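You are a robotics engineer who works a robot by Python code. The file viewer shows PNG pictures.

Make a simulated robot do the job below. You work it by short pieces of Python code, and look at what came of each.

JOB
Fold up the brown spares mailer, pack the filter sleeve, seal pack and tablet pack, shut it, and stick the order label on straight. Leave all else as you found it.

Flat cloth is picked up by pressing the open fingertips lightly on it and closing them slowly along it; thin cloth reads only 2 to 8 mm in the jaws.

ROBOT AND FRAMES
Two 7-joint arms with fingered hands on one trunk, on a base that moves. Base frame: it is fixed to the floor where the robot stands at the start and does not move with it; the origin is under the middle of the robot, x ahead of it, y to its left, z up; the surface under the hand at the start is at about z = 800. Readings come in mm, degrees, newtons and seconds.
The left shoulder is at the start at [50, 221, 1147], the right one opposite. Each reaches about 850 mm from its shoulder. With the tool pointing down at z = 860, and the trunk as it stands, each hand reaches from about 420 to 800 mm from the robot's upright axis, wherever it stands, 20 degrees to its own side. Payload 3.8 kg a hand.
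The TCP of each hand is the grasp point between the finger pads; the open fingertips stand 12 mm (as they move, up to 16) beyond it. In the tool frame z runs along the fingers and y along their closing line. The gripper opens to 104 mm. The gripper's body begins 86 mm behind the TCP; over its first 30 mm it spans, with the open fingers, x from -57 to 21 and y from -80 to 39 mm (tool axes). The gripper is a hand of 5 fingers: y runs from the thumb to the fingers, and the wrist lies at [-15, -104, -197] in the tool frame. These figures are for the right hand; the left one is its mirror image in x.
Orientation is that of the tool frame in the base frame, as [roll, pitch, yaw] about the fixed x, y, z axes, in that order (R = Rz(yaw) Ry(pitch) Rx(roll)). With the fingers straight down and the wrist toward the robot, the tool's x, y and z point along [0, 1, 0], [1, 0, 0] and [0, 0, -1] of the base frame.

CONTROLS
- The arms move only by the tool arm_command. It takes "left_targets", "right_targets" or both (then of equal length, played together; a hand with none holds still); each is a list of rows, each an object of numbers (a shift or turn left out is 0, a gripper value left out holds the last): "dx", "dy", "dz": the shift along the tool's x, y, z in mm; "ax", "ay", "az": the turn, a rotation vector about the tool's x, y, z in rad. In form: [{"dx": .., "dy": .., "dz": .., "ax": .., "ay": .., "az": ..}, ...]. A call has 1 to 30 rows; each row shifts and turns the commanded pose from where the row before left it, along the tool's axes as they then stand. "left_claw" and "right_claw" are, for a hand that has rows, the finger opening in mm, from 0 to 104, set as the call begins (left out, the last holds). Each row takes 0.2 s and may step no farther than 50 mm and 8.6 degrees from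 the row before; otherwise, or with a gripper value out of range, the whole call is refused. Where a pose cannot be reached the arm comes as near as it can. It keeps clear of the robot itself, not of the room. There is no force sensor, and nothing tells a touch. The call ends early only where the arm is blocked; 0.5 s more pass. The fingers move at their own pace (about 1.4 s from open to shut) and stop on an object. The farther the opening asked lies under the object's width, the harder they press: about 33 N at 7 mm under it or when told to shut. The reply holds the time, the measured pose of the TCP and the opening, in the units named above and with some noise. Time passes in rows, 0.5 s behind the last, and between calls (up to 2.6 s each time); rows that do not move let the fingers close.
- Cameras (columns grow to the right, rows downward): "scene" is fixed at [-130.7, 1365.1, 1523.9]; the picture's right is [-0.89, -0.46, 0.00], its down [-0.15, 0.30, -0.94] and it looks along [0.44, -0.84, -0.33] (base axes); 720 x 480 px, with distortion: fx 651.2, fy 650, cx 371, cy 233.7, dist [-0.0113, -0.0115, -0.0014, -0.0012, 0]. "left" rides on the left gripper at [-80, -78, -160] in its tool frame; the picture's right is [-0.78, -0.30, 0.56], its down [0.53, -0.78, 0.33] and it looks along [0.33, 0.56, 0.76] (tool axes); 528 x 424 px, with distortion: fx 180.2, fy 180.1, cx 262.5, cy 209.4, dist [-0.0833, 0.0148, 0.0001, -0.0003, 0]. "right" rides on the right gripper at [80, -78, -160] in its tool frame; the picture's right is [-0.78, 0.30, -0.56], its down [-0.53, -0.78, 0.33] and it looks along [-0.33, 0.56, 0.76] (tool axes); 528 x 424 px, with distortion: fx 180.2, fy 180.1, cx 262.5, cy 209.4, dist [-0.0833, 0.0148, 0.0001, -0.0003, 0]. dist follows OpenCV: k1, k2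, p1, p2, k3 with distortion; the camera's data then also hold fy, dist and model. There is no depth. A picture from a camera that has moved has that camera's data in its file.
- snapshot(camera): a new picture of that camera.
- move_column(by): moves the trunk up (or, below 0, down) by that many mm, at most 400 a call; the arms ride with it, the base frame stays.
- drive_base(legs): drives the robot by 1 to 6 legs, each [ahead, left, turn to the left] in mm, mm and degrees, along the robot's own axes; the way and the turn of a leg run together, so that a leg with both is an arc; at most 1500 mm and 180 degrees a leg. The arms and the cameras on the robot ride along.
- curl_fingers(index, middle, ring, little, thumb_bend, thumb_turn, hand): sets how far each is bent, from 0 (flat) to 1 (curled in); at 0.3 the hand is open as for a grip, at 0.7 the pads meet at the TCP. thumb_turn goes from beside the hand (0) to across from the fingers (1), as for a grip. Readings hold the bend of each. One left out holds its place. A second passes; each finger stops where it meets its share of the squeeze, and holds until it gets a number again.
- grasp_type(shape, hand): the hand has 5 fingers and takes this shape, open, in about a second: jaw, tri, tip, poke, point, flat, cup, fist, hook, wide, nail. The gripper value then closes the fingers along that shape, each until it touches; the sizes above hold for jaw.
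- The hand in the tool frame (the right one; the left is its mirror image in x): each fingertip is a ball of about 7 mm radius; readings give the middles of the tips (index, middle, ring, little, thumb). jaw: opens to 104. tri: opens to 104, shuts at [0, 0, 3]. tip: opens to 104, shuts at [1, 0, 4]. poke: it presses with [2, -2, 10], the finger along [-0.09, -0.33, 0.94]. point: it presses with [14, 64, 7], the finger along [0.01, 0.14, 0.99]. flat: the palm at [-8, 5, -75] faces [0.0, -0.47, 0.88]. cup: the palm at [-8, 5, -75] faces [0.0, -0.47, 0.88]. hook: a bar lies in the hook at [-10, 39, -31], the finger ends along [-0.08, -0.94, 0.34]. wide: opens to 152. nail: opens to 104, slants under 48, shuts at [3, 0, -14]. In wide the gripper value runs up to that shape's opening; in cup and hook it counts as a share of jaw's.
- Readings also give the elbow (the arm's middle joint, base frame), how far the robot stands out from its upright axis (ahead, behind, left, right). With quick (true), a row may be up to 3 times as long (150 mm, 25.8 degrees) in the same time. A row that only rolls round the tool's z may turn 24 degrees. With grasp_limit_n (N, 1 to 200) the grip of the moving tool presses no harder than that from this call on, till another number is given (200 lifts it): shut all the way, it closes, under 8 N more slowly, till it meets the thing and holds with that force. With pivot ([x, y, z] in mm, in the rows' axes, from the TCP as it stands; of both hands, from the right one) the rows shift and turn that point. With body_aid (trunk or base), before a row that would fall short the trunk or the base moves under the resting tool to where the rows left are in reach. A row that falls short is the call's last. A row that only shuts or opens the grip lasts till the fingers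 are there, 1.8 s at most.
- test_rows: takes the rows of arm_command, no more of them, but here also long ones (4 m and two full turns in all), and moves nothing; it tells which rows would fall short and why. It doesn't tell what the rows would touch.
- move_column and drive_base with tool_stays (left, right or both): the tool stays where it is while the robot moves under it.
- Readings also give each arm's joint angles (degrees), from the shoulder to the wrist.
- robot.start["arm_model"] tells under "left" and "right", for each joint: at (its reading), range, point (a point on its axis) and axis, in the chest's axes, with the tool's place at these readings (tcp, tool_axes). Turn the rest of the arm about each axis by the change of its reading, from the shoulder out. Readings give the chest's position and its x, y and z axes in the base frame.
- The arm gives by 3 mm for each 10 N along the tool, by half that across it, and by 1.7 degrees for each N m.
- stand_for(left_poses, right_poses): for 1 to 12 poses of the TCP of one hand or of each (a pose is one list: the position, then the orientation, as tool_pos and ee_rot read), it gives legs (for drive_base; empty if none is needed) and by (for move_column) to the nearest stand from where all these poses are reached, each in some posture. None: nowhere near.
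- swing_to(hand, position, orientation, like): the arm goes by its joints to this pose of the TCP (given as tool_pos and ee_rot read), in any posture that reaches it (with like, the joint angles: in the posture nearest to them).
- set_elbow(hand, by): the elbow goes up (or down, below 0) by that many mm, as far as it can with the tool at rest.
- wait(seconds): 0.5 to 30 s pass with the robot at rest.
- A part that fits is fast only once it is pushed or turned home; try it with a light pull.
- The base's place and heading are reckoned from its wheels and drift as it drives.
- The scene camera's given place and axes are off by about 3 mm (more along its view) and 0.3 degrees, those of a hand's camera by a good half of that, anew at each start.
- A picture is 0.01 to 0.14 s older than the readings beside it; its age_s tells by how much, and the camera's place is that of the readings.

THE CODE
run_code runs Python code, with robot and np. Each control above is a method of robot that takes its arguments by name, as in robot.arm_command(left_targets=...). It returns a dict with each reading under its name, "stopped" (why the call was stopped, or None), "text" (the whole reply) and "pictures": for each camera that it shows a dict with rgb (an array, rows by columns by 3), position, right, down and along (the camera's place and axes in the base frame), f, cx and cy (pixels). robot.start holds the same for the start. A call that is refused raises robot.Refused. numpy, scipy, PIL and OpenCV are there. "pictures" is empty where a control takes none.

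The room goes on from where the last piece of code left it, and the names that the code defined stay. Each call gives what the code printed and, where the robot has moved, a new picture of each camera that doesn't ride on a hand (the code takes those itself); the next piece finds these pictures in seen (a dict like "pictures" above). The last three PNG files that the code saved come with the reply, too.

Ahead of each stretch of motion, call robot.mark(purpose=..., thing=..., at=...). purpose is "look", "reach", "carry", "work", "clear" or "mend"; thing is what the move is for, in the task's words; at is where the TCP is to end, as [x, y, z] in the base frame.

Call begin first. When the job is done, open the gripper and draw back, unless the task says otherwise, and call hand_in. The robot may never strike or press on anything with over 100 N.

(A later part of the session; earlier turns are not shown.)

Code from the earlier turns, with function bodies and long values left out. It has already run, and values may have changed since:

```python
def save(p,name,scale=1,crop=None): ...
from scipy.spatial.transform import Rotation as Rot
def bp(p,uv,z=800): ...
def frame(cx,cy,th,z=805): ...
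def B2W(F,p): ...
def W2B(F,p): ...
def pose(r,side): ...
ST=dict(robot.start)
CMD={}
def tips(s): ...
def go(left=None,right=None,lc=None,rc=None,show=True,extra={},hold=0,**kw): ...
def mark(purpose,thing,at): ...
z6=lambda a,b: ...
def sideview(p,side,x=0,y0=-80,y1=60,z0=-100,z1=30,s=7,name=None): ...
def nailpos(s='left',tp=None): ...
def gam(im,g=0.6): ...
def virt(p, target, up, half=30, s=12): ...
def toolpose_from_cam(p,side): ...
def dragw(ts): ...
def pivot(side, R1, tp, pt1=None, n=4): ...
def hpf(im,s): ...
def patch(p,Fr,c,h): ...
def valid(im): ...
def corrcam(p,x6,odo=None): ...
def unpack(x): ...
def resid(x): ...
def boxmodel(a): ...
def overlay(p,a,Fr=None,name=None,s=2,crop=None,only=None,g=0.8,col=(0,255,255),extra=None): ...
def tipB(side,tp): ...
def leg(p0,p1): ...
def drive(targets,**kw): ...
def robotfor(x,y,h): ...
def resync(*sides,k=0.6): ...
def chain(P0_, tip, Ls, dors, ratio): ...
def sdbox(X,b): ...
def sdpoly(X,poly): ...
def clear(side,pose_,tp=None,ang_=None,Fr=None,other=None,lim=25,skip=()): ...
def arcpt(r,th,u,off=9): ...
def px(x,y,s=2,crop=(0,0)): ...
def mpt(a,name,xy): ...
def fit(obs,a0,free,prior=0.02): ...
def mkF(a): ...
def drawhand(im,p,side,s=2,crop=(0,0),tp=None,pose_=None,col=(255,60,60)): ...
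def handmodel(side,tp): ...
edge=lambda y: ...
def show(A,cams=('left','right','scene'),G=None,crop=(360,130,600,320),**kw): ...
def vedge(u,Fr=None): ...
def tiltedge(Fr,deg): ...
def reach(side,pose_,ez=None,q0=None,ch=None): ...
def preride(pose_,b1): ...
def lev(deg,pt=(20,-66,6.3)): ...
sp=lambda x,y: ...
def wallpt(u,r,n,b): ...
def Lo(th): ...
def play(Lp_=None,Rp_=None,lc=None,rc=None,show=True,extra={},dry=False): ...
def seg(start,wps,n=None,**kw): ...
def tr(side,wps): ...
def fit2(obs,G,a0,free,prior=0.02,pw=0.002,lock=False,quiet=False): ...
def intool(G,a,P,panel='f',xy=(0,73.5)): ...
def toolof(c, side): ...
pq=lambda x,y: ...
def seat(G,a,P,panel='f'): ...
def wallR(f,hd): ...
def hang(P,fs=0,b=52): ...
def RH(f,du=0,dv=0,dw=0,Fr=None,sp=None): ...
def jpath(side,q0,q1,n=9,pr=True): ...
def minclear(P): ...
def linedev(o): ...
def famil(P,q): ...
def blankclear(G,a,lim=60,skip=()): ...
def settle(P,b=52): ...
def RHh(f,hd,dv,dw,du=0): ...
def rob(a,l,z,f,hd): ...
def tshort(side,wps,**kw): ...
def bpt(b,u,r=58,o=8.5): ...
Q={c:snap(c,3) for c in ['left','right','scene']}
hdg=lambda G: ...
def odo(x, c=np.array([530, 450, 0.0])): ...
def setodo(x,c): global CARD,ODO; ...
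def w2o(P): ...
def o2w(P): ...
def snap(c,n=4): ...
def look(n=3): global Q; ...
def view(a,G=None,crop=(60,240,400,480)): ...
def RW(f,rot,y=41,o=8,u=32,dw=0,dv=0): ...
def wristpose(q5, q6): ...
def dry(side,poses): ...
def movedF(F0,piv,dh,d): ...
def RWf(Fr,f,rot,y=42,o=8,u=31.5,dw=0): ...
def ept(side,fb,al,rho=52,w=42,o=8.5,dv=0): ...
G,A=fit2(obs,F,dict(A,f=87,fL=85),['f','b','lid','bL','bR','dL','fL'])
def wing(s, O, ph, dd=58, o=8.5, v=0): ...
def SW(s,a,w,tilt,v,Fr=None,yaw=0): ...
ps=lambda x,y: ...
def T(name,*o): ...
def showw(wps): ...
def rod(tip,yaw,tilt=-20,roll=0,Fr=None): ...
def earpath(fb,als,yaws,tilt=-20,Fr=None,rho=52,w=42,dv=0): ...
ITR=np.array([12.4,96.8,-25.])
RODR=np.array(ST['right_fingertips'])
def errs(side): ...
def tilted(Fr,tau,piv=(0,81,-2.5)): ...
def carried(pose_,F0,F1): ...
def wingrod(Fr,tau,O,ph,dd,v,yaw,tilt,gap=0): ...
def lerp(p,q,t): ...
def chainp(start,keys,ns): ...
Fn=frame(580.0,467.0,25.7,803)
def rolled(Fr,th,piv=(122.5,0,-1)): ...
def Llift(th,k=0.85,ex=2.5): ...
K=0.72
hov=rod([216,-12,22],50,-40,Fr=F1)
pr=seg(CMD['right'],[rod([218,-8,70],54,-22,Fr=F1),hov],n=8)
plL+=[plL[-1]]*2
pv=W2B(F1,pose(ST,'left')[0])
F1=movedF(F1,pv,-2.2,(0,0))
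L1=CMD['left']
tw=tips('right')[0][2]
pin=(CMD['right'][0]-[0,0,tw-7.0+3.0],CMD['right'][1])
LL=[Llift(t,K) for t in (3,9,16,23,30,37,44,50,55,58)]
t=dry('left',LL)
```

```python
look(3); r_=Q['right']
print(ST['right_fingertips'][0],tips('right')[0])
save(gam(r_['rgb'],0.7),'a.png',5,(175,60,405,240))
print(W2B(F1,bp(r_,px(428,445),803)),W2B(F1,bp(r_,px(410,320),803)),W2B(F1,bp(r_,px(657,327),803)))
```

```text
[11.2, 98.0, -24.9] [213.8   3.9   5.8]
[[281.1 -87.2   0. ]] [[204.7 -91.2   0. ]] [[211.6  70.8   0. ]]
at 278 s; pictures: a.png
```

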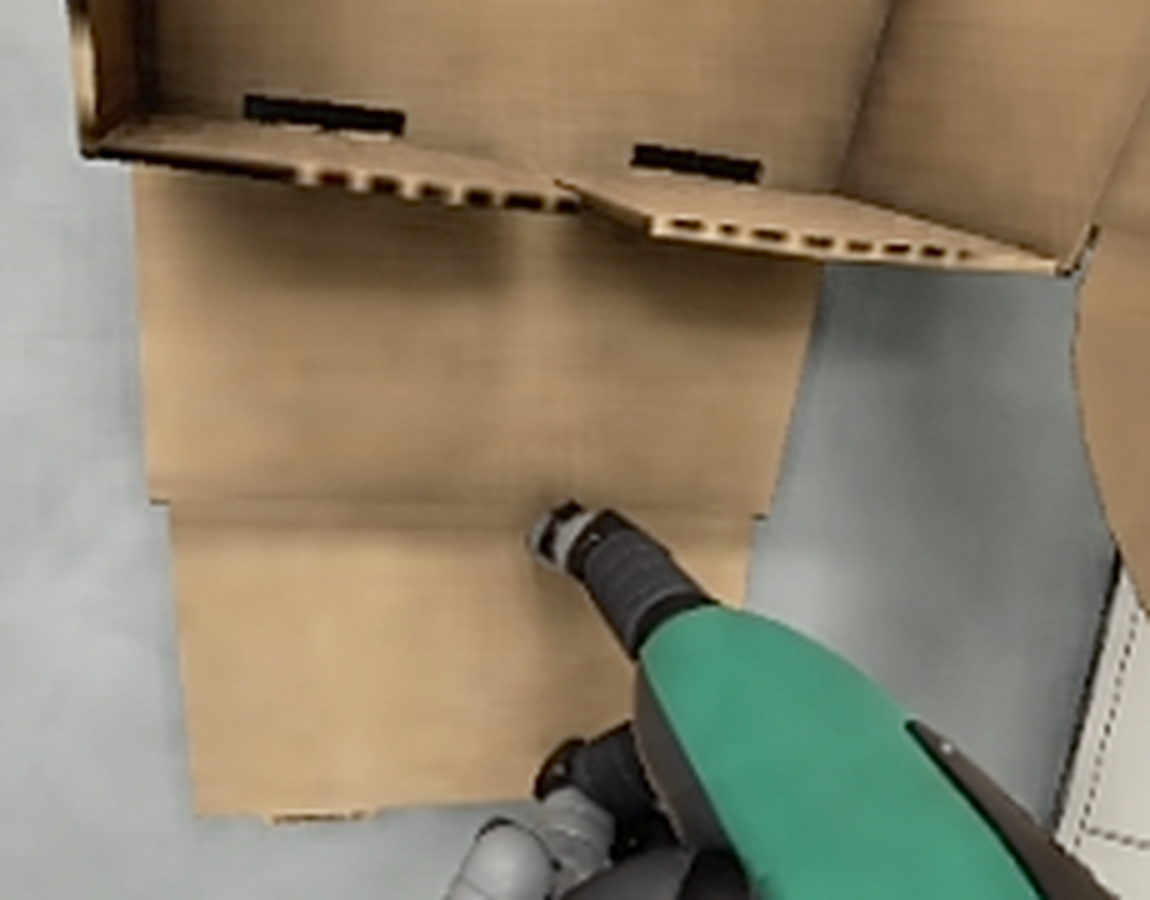

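```python
def Llift2(th,du,k=K):
    p,R=Llift(th,k,ex=0); return p+F1['R']@[du,0,0],R
LL2=[Llift2(t,d) for t,d in ((33,4),(38,9),(44,13),(50,14),(55,14),(58,14))]
t=dry('left',LL2); print(t); assert 'every' in t
F2=dict(O=F1['O']+F1['R']@[13,-6,0],R=F1['R'])
for th in (44,58): print(clear('right',pose(ST,'right'),RODR,{**A,'sR':th},rolled(F2,th),other=(Llift2(th,14),None),lim=45,skip=('iR','rR','sR','table')),blankclear(rolled(F2,th),{**A,'sR':th},60,('table',)))
pin2=(CMD['right'][0]-[0,0,2.5],CMD['right'][1])
play([CMD['left']]+LL2,[pin2]*7)
look(2); view({**A,'sR':58},rolled(F2,58))
```

```text
every row is in reach
fR:index 35 | bR:index 33 | lid:palm 43 | t:wrist 45 | dR:palm 33,little 37 {}
fR:index 25 | bR:index 22 | lid:palm 31,little 36 | t:wrist 43 | dR:palm 31,little 36 {'disp': (43, 'dR')}
left box [ 36.4 -11.4 221.3] err [ 0.2 -2.6  1.1] aerr [-0.1 -0.2 -0.3] w 5.8 elbow [360.1, 583.8, 1202.6] q [ 110.   -6.  -92.   54.  106. -106.  -43.]
right box [289.4 -42.9  50.1] err [-5.4  1.7  6.2] aerr [0.4 1.3 0.3] w 80.9 elbow [362.9, -49.3, 1142.6] q [ 101.   60. -105.  102.   89.  -79.   -8.]
at 280 s; pictures: scene, a.png, b.png, c.png
```

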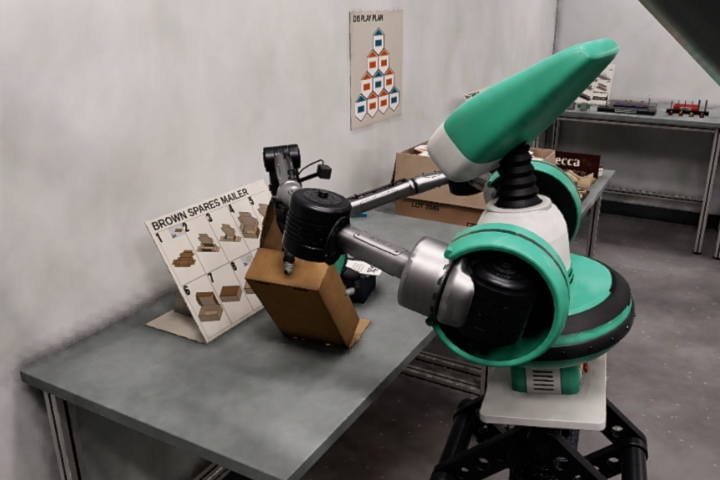

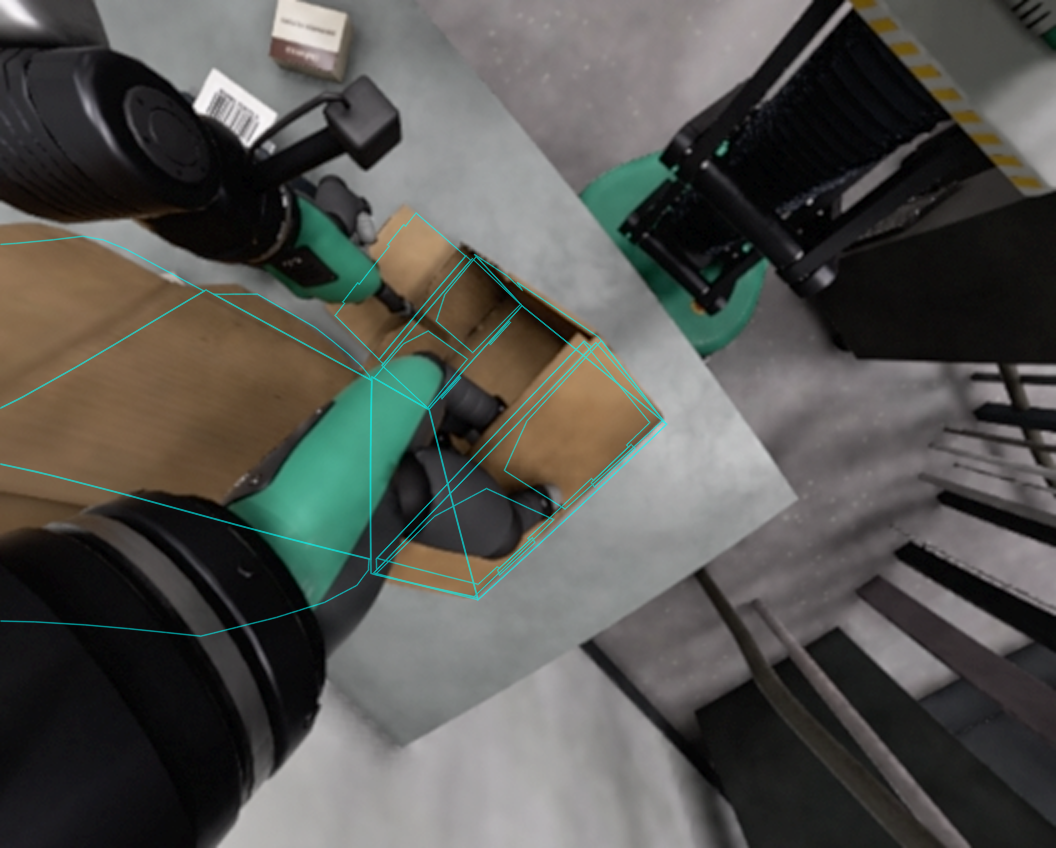

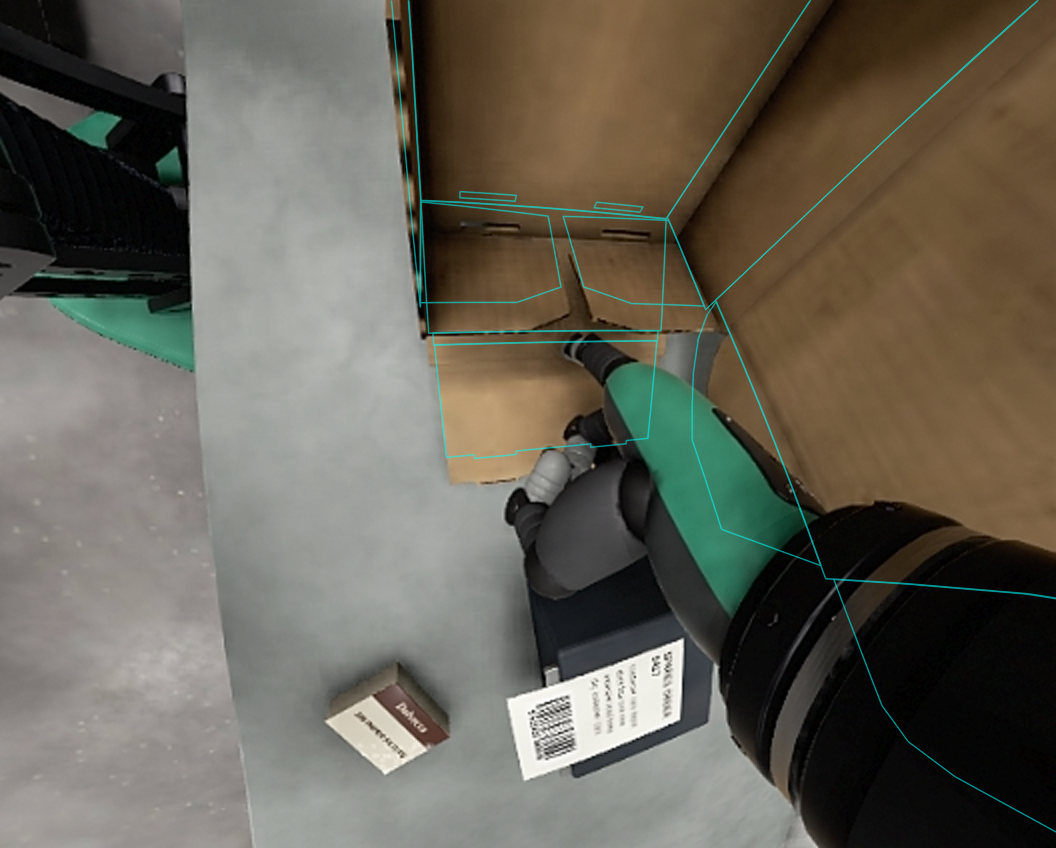

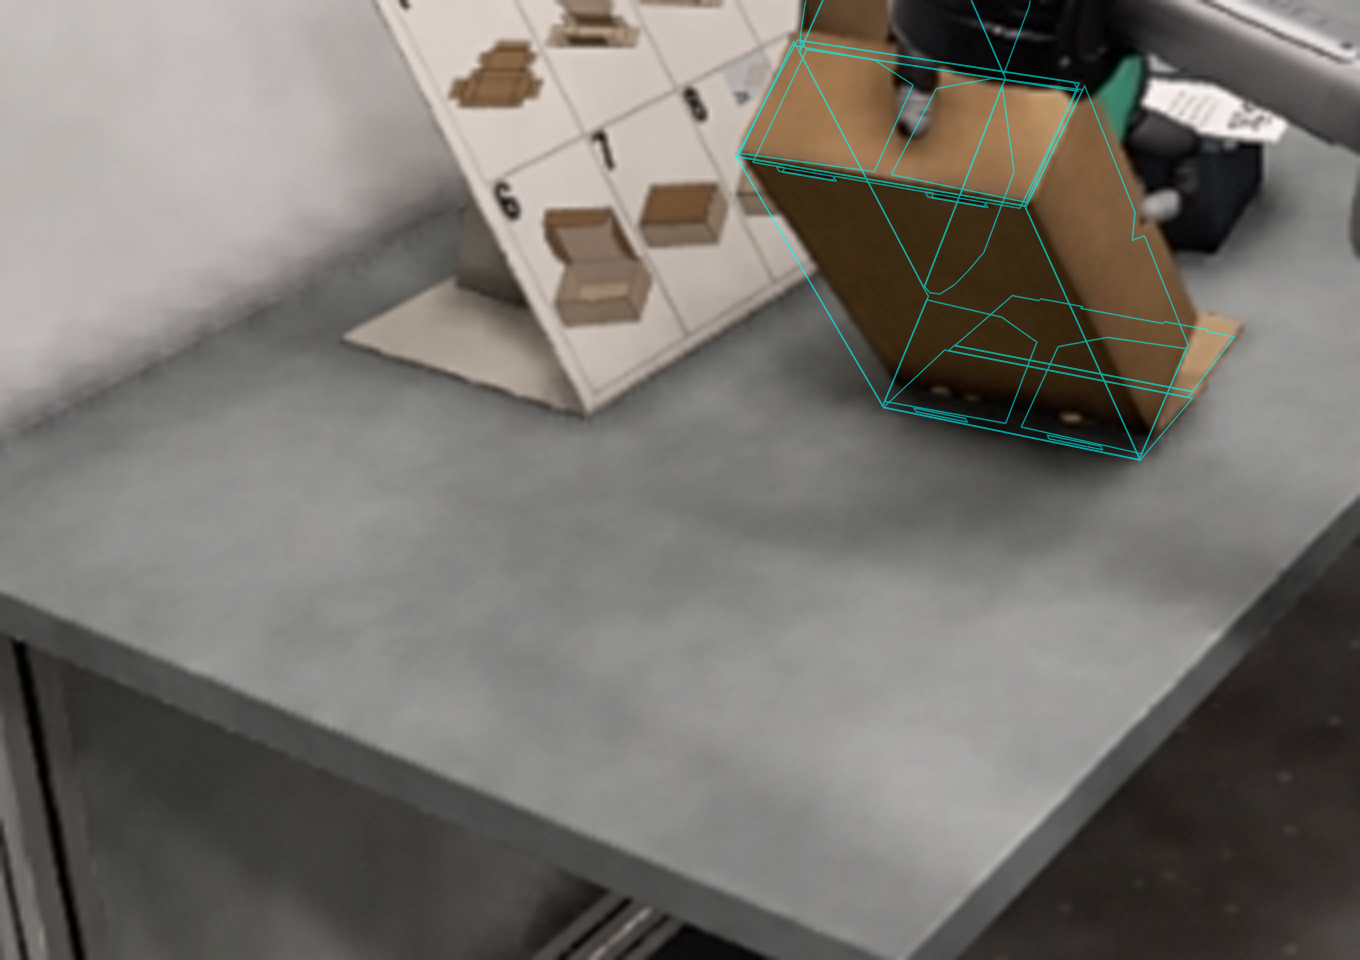

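```python
print(tips('right')[0],ST['right_fingertips'][0],ST['right_bend'])
save(gam(Q['right']['rgb'],0.55),'a.png',6,(180,80,380,260)); save(gam(Q['scene']['rgb'],0.6),'b.png',7,(235,235,385,365))
```

```text
[218.2   1.8   8.6] [7.5, 91.4, -19.9] [0.04, 0.93, 0.95, 0.95, 1.0, 0.99]
at 280 s; pictures: a.png, b.png
```

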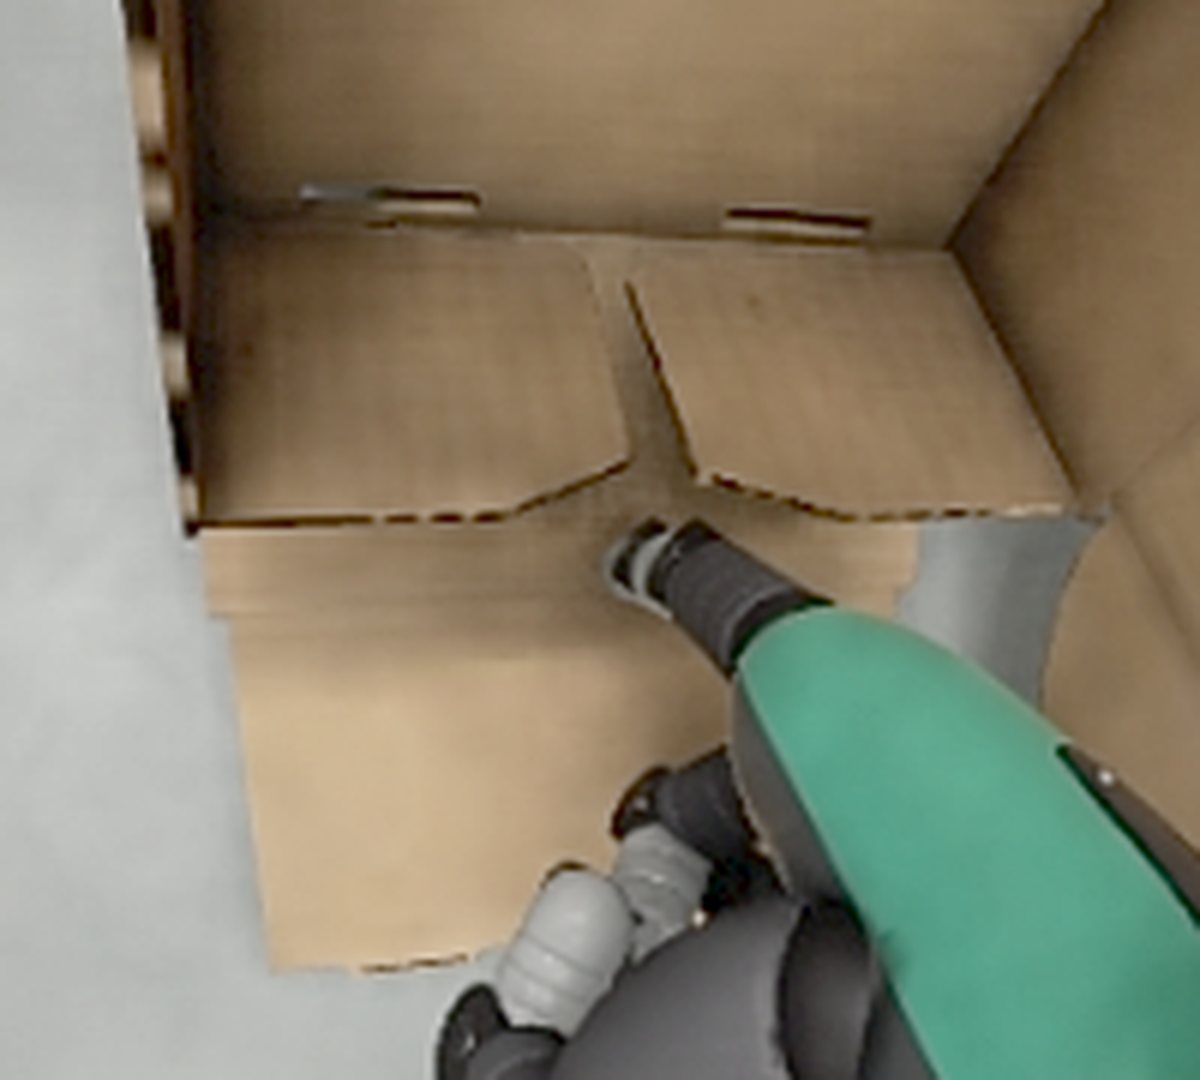

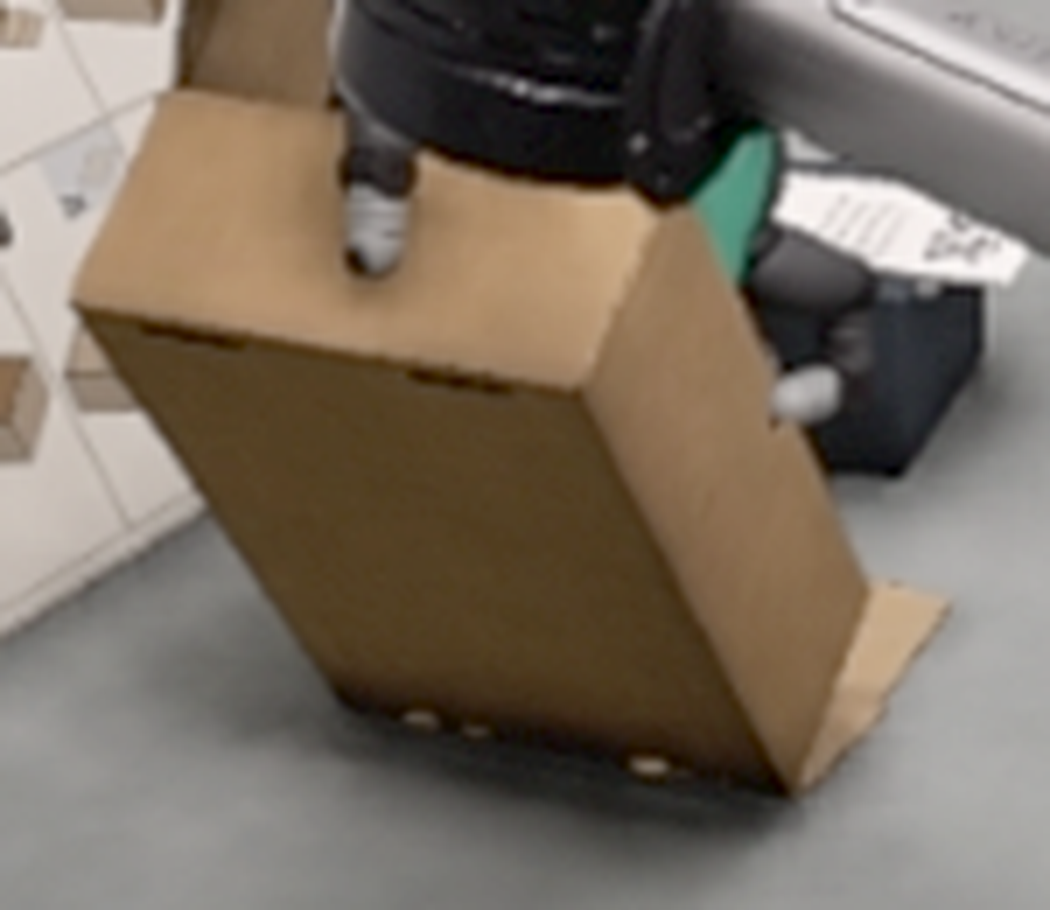

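```python
r_,s_=Q['right'],Q['scene']; ca=(180,80); cs=(235,235)
obsR=[(r_,px(303,191,6,ca),'base',(116.5,-57)),(r_,px(480,202,6,ca),'base',(116.5,-25)),(r_,px(727,217,6,ca),'base',(116.5,25)),(r_,px(871,226,6,ca),'base',(116.5,57)),(r_,px(950,247,6,ca),'base',(120,78.5)),(r_,px(1072,510,6,ca),'b',(120,71)),(r_,px(196,524,6,ca),'f',(120,71)),(r_,px(630,461,6,ca),'fR',(56,74)),(r_,px(700,477,6,ca),'bR',(56,74)),(r_,px(212,614,6,ca),'sR',(-78.5,73.5)),(r_,px(915,584,6,ca),'sR',(78.5,73.5)),(r_,px(273,971,6,ca),'iR',(-73,71))]
obsS=[(s_,px(76,301,7,cs),'base',(-123,80,-2)),(s_,px(581,390,7,cs),'base',(-123,-80,-2)),(s_,px(795,795,7,cs),'base',(122,-80,-2)),(s_,px(335,695,7,cs),'base',(122,80,-2)),(s_,px(950,600,7,cs),'iR',(-73,71)),(s_,px(866,590,7,cs),'f',(120,73.5))]
G,a=fit2(obsR+obsS,rolled(F2,55),{**A,'sR':48,'rR':6},['b','bR','f','fR','sR','rR'],lock=False)
print(np.degrees(Rot.from_matrix(F1['R'].T@G['R']).as_euler('xyz')))
for nm,xy in [('base',(121.5,-78)),('base',(121.5,78)),('sR',(-78,73.5)),('sR',(78,73.5)),('iR',(-73,71)),('iR',(73,71))]: print(W2B(F1,B2W(G,mpt(a,nm,xy))).round(1))
print('pinch in box',W2B(G,pose(ST,'left')[0]))
```

```text
O [550.9 370.3 911. ] rot [-0.3 -0.7  0.2] {'b': 87.4, 'bR': 87.1, 'f': 89.1, 'fR': 88.1, 'sR': 51.3, 'rR': 1.3} res [ 1.1  0.1  0.2 -0.5 -0.2 -0.6 -0.6 -0.3 -0.5 -0.4  0.9  1.   0.   0.6  0.2  0.1 -0.4 -0.2  0.7 -0.4 -0.   0.8 -0.5 -0.1 -0.7 -0.3  0.8  0.4 -0.1  0.3  0.5
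  0.9  0.2 -0.2  0.2 -0.8]
[ 1.2 54.6  1.1]
[154.  -83.4   8. ]
[153.6  72.6   9.9]
[227.3 -83.1   3.8]
[226.9  72.8   5.6]
[305.3 -77.9   1. ]
[304.9  68.1   2.7]
pinch in box [-119.6   -3.2   27.3]
at 280 s; pictures: none, as the robot has not moved
```

```python
ret=[(55,28,5),(49,31,5),(42,31,4),(35,31,3),(28,29,2),(21,20,1),(14,8,0),(8,-4,-1),(3,-11,-2),(0,-13,-3.5)]
LR=[(Llift2(t,d)[0]+[0,0,z],Llift2(t,d)[1]) for t,d,z in ret]
print(W2B(F1,CMD['left'][0]).round(),[W2B(F1,p[0]).round() for p in LR[:2]]); print(dry('left',LR))
F3=dict(O=F1['O']+F1['R']@[-13,-5,0],R=F1['R'])
c0=CMD['right']; cp=(c0[0]+[0,0,3],c0[1])
RR=[cp]*4+seg(cp,[(c0[0]+[0,0,60],c0[1]),rod([222,-60,100],44,-30,Fr=F3),rod([225,-122,55],36,-12,Fr=F3)],n=9,smooth=1)
LR2=LR+[LR[-1]]*(len(RR)-len(LR))
for i,p in enumerate(RR[4:],4):
    t,d,z=ret[min(i,9)]; Fi=rolled(dict(O=F1['O']+F1['R']@[d,-5,0],R=F1['R']),t)
    print(i,W2B(F3,p[0]+p[1]@ITR).round(),clear('right',p,RODR,{**A,'sR':max(t,28)},Fi,other=(LR2[i],None),lim=30))
print(dry('right',RR),reach('right',RR[-1]))
```

```text
[ 36.  -9. 220.] [array([ 39.,  -9., 220.]), array([ 20.,  -9., 207.])]
every row is in reach
4 [229.   6.  23.] table:index 19 | sR:index 15 | rR:index 17 | iR:index 21
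5 [228.   1.  47.] sR:index 30 | rR:index 30 | iR:index 30
6 [227. -12.  68.] 
7 [224. -34.  85.] 
8 [223. -57.  92.] 
9 [222. -76.  87.] iR:index 23
10 [223. -94.  74.] iR:index 19
11 [ 224. -110.   64.] iR:index 28
12 [ 225. -122.   55.] 
right hand would fall short: row 12, 13 (row 12: joint 4 at its end (1 is at the shoulder); short by 14.0 mm and 3.0 degrees; the last pose  q [  91  106 -102  144   77  -53    5] e 12/4 el [ 152. -140. 1145.]
at 280 s; pictures: scene
```

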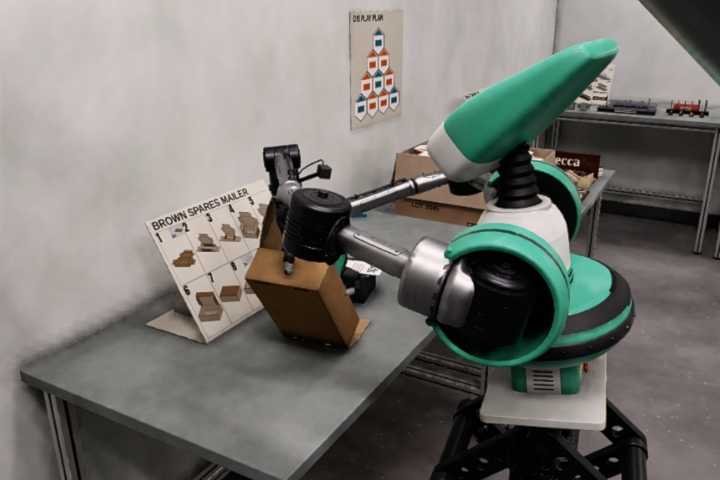

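```python
ret=[(54,29,5),(48,31,5),(42,31,4),(35,31,3),(28,29,2),(21,18,1),(14,2,0),(8,-15,-0.5),(3,-28,-1),(0,-35,-3.5)]
LR=[(Llift2(t,d)[0]+[0,0,z],Llift2(t,d)[1]) for t,d,z in ret]; print(dry('left',LR))
F3=dict(O=F1['O']+F1['R']@[-35,-5,0],R=F1['R'])
RR=[cp]*4+seg(cp,[(c0[0]+[0,0,55],c0[1]),rod([285,-20,95],62,-24,Fr=F3),rod([295,-35,62],70,-8,Fr=F3)],n=8,smooth=1)
LR2=LR+[LR[-1]]*(len(RR)-len(LR))
for i,p in enumerate(RR[4:],4):
    t,d,z=ret[min(i,9)]; Fi=rolled(dict(O=F1['O']+F1['R']@[d,-5,0],R=F1['R']),t)
    print(i,W2B(F3,p[0]+p[1]@ITR).round(),clear('right',p,RODR,{**A,'sR':max(t,26)},Fi,other=(LR2[i],None),lim=30))
print(dry('right',RR),reach('right',RR[-1]))
for tip,yw,tl in (([275,-32,35],70,0),([245,-30,25],70,2),([228,-30,25],70,4)):
    p=rod(tip,yw,tl,Fr=F3); print(reach('right',p),clear('right',p,RODR,{**A,'sR':22},F3,lim=30))
```

```text
every row is in reach
4 [251.   6.  26.] table:index 22 | sR:index 18 | rR:index 20 | iR:index 23
5 [255.   4.  49.] 
6 [262.  -3.  70.] 
7 [274. -12.  82.] 
8 [283. -20.  87.] iR:index 23
9 [288. -26.  80.] iR:index 22
10 [292. -32.  71.] iR:index 23
11 [295. -35.  62.] disp:ring 21,little 23 | label:thumb 28 | iR:index 26
every row is in reach q [ 118   87 -123  108  111  -58  -57] e 0/0 el [ 244. -125. 1141.]
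q [ 119   85 -134  105  123  -46  -69] e 0/0 el [ 255. -121. 1142.] disp:little 22,ring 30 | iR:index 15
q [ 113   81 -132  106  125  -40  -69] e 0/0 el [ 270. -115. 1142.] table:thumb 17,middle 21,index 22 | iR:index 5
q [ 112   80 -132  107  128  -37  -70] e 0/0 el [ 276. -112. 1142.] table:thumb 13,middle 18,ring 21 | sR:index 30 | rR:index 23 | iR:index -3,palm 25,middle 28
at 280 s; pictures: scene
```

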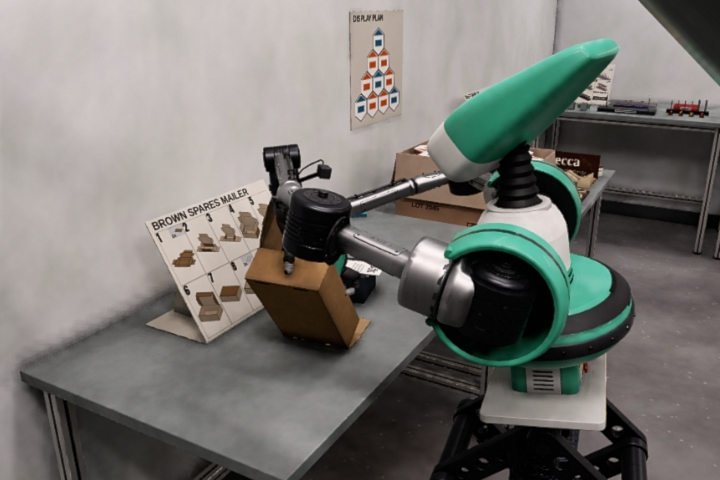

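```python
mark('work','brown spares mailer: set it down with the right wing raised',LR[-1][0])
play(LR2,RR)
F=F3
look(3); view({**A,'sR':22})
save(gam(Q['right']['rgb'],0.8),'a.png',5,(200,0,430,240)); save(gam(Q['left']['rgb'],0.7),'b.png',5,(140,70,350,310))
```

```text
left box [-153.7   -6.6   29.7] err [-0.4  2.2  2. ] aerr [ 0.2 -0.2 -0.3] w 6.6 elbow [241.2, 815.4, 1079.1] q [ 80.  46. -82.  83. 113. -74. -77.]
right box [355.4 -60.9  52.9] err [-2.1  1.4  2.2] aerr [-0.2  0.2 -0.3] w 84.2 elbow [244.2, -125.7, 1136.0] q [  96.   88. -101.  108.  110.  -59.  -56.]
at 283 s; pictures: scene, c.png, a.png, b.png
```

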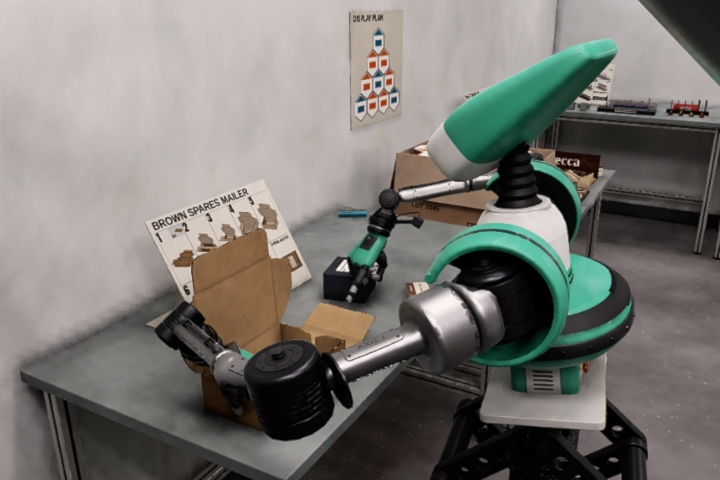

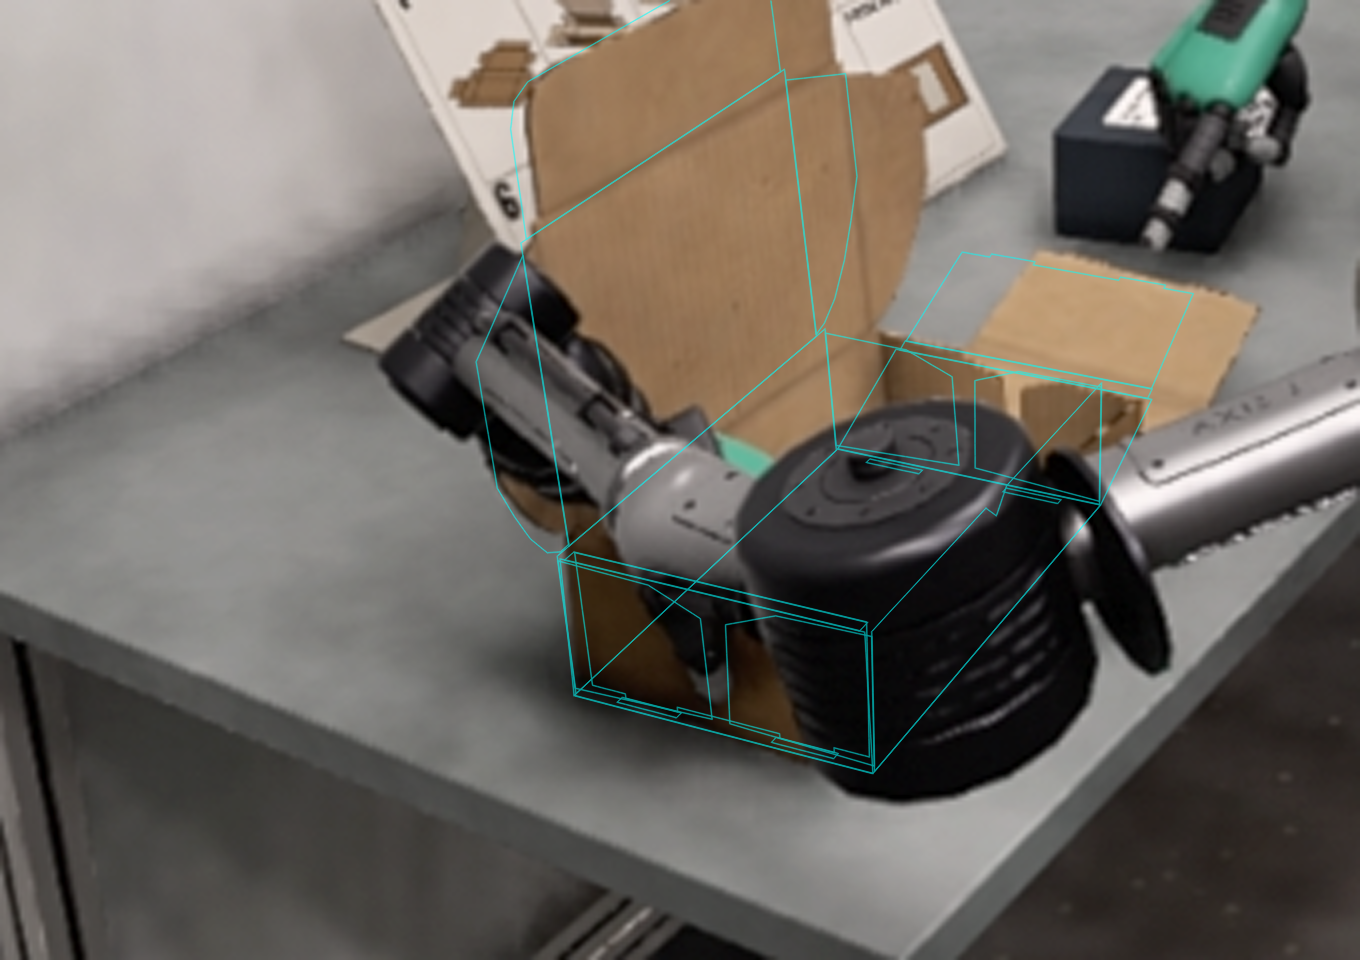

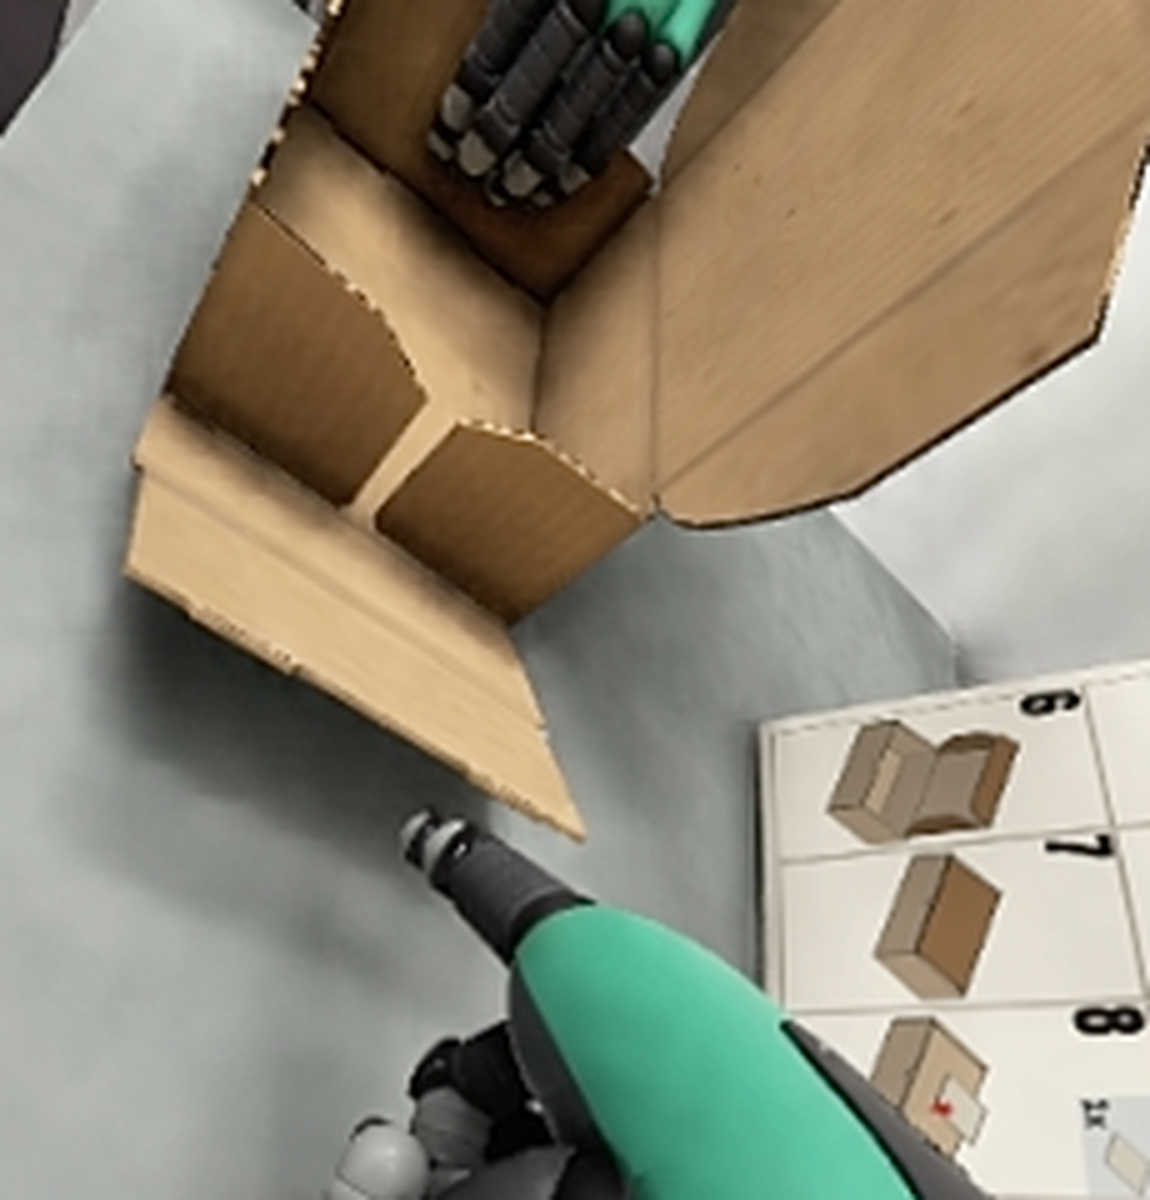

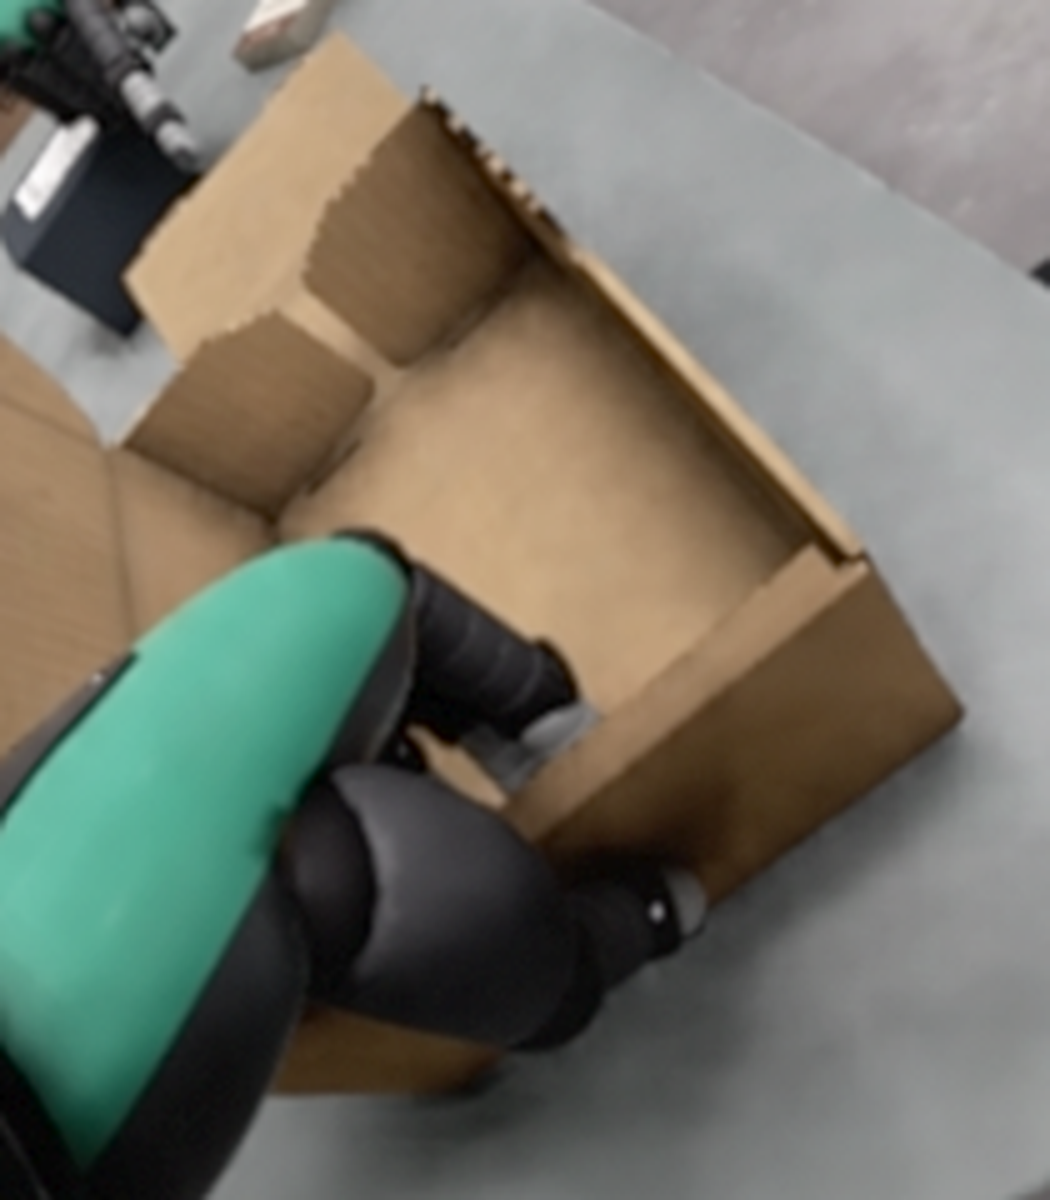

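```python
r_,l_=Q['right'],Q['left']; ca=(200,0); cc=(140,70)
obsR=[(r_,px(126,572,5,ca),'iR',(-73,71)),(r_,px(585,838,5,ca),'iR',(73,71)),(r_,px(134,460,5,ca),'sR',(-78.5,73.5)),(r_,px(545,726,5,ca),'sR',(78.5,73.5)),(r_,px(165,392,5,ca),'base',(122,-79)),(r_,px(510,628,5,ca),'base',(122,79)),(r_,px(250,198,5,ca),'f',(121,73.5)),(r_,px(349,506,5,ca),'fR',(3,74)),(r_,px(428,398,5,ca),'fR',(56,74)),(r_,px(374,522,5,ca),'bR',(3,74)),(r_,px(458,423,5,ca),'bR',(56,74)),(r_,px(648,517,5,ca),'b',(121,73.5)),(r_,px(1098,340,5,ca),'dR',(126,63)),(r_,px(858,494,5,ca),'dR',(66,63)),(r_,px(545,302,5,ca),'base',(-113,78.5))]
obsL=[(l_,px(964,712,5,cc),'base',(-123,-79.5)),(l_,px(856,553,5,cc),'f',(-120,73.5)),(l_,px(585,258,5,cc),'f',(-11,73.5)),(l_,px(425,93,5,cc),'f',(120,73.5)),(l_,px(303,278,5,cc),'fR',(56,74)),(l_,px(402,367,5,cc),'fR',(3,74)),(l_,px(275,308,5,cc),'bR',(56,74)),(l_,px(374,386,5,cc),'bR',(3,74)),(l_,px(338,32,5,cc),'iR',(-73,71)),(l_,px(126,275,5,cc),'iR',(73,71)),(l_,px(272,520,5,cc),'base',(120,78.5))]
G,a=fit2(obsR,F,{**A,'sR':21,'rR':1},['b','dR','bR','f','fR','sR','rR'],lock=True); print(hdg(G))
G1,a1=fit2(obsL,F,{**A,'sR':21,'rR':1},['bR','f','fR','sR'],lock=True); print(hdg(G1))
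F=frame(G['O'][0],G['O'][1],hdg(G),803); A.update(a); print(W2B(F,pose(ST,'left')[0]),tips('right')[0])
resync('right',k=0.9)
KEYS=[(0,22,0,44,-12,80,2),(0,34,5,46,-12,80,6),(0,50,13,48,-12,80,6),(0,68,22,50,-12,82,2),(0,87,33,52,-12,84,-4),(0,91,60,53,-12,84,-12),(0,91,88,54,-12,84,-22),(0,91,110,54,-12,84,-30)]
WP=[]
for k in KEYS:
    p,o=wingrod(F,*k); WP.append(p); aa={**A,'sR':k[1],'rR':k[2]}
    print(k[:3],'o',o,W2B(F,p[0]+p[1]@ITR).round(),reach('right',p,1120),clear('right',p,RODR,aa,F,other=(pose(ST,'left'),None),lim=28))
```

```text
O [525.4 484.9 803. ] rot [ 0.3 -0.  -7. ] {'b': 87.5, 'dR': -3.8, 'bR': 85.7, 'f': 88.9, 'fR': 88.0, 'sR': 22.2, 'rR': 1.8} res [ 0.5 -0.1 -0.2  0.4  1.   0.5 -0.9 -1.3 -0.9  1.1 -0.7  0.4  1.1 -1.4 -0.8  0.4  0.1 -0.6 -1.4  0.5  0.7 -0.6  0.6 -1.   1.6 -0.6 -0.9  0.9 -0.4  2.4]
0.9699833833132601
O [524.7 486.1 802.9] rot [ 0.  -0.1 -7.4] {'bR': 87.1, 'f': 88.9, 'fR': 85.3, 'sR': 22.6} res [ 0.5  0.6 -0.1  0.1 -1.1 -1.1 -1.3 -1.9 -1.1 -0.  -0.2  0.3 -0.4 -0.7  2.   0.2  0.2 -0.7  0.1  0.4  0.6  1. ]
0.5603630716593637
[-120.3   -5.4   29.7] [293.   14.3  63.6]
(0, 22, 0) o 18.5 [237. -12.  27.] q [ 76  85 -91 110 118 -45 -66] e 0/0 el [ 253. -122. 1121.] table:thumb 19,middle 22,index 23 | iR:index 1
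(0, 34, 5) o 10.0 [224. -12.  62.] q [ 64  86 -76 112 121 -46 -66] e 0/0 el [ 246. -124. 1122.] iR:index 0
(0, 50, 13) o 10.5 [200. -12.  94.] q [ 63  86 -69 116 117 -48 -57] e 0/0 el [ 250. -123. 1122.] iR:index 1
(0, 68, 22) o 11.0 [160. -12. 118.] q [ 79  79 -79 118 109 -54 -44] e 0/0 el [ 280. -110. 1120.] iR:index 1
(0, 87, 33) o 12.0 [110. -12. 124.] q [ 87  68 -83 116 101 -60 -31] e 0/0 el [ 329.  -79. 1120.] iR:index 2
(0, 91, 60) o 13.5 [ 80. -12. 111.] q [ 90  59 -84 114  94 -68 -21] e 0/0 el [ 366.  -45. 1120.] iR:index 2
(0, 91, 88) o 14.5 [ 66. -12.  89.] q [ 92  49 -85 110  90 -77 -14] e 0/0 el [ 396.   -6. 1120.] iR:index 2
(0, 91, 110) o 15.5 [ 64. -12.  69.] q [ 92  42 -87 106  87 -84 -11] e 0/0 el [ 413.   24. 1120.] sR:middle 24 | rR:middle 21 | iR:index 3,middle 21
at 283 s; pictures: none, as the robot has not moved
```

```python
KEYS[0]=(0,22,1,44,-14,74,0); WP[0]=wingrod(F,*KEYS[0])[0]
under,_=wingrod(F,*KEYS[0],gap=6); tu=W2B(F,under[0]+under[1]@ITR); print(tu)
app=[rod([272,-4,36],74,-4),under]
pl=seg(CMD['right'],app,v=18,smooth=1)
for p in pl: print(W2B(F,p[0]+p[1]@ITR).round(),clear('right',p,RODR,A,F,lim=25))
ns=[1,2,2,2,3,2,2,2]
up=chainp(pl[-1],WP,ns); print(dry('right',pl+up))
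```

```text
[240.5 -14.   20.3]
[287.   9.  57.] disp:little 23,ring 25 | iR:index 18
[281.   4.  48.] disp:little 25 | iR:index 14
[272.  -2.  38.] iR:index 14
[260.  -7.  31.] iR:index 12
[249. -11.  25.] table:index 21,thumb 23,middle 24 | iR:index 10
[241. -14.  20.] table:thumb 16,index 17,middle 18 | iR:index 9
every row is in reach
at 283 s; pictures: scene
```

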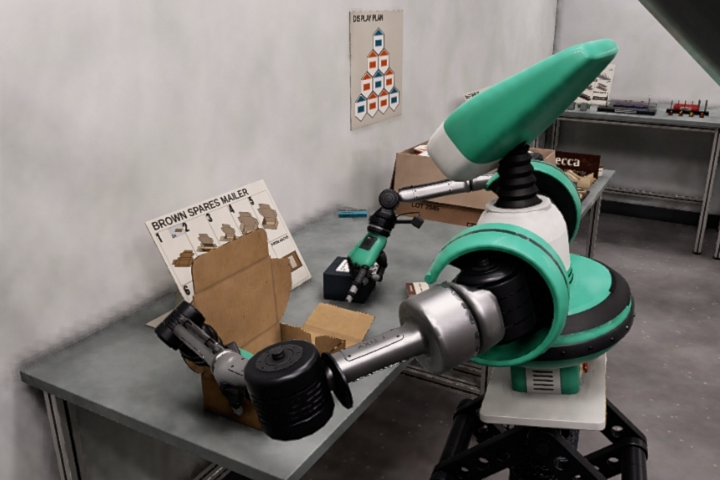

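```python
Ld=(CMD['left'][0]-[0,0,3.0],CMD['left'][1])
mark('reach','brown spares mailer: right side wall',under[0])
play([Ld]*len(pl),pl,show=False)
mark('work','brown spares mailer: raise the right side wall',WP[-1][0])
play(None,up[:7])
print(ST['right_fingertips'][0],tips('right')[0])
look(2); view({**A,'sR':68,'rR':22})
```

```text
left box [-120.5   -6.1   29.5] err [-0.8  1.4  4.8] aerr [ 0.2 -0.1 -0.3] w 6.9 elbow [244.0, 811.1, 1078.4] q [ 80.  46. -82.  83. 113. -74. -78.]
right box [256.4 -14.   90.1] err [-0.3 -0.9  0.3] aerr [ 0.2 -0.   0. ] w 79.6 elbow [285.6, -107.7, 1140.6] q [ 101.   79. -102.  118.  113.  -50.  -46.]
[11.1, 90.2, -18.0] [166.2 -12.6 111.2]
at 286 s; pictures: scene, a.png, b.png, c.png
```

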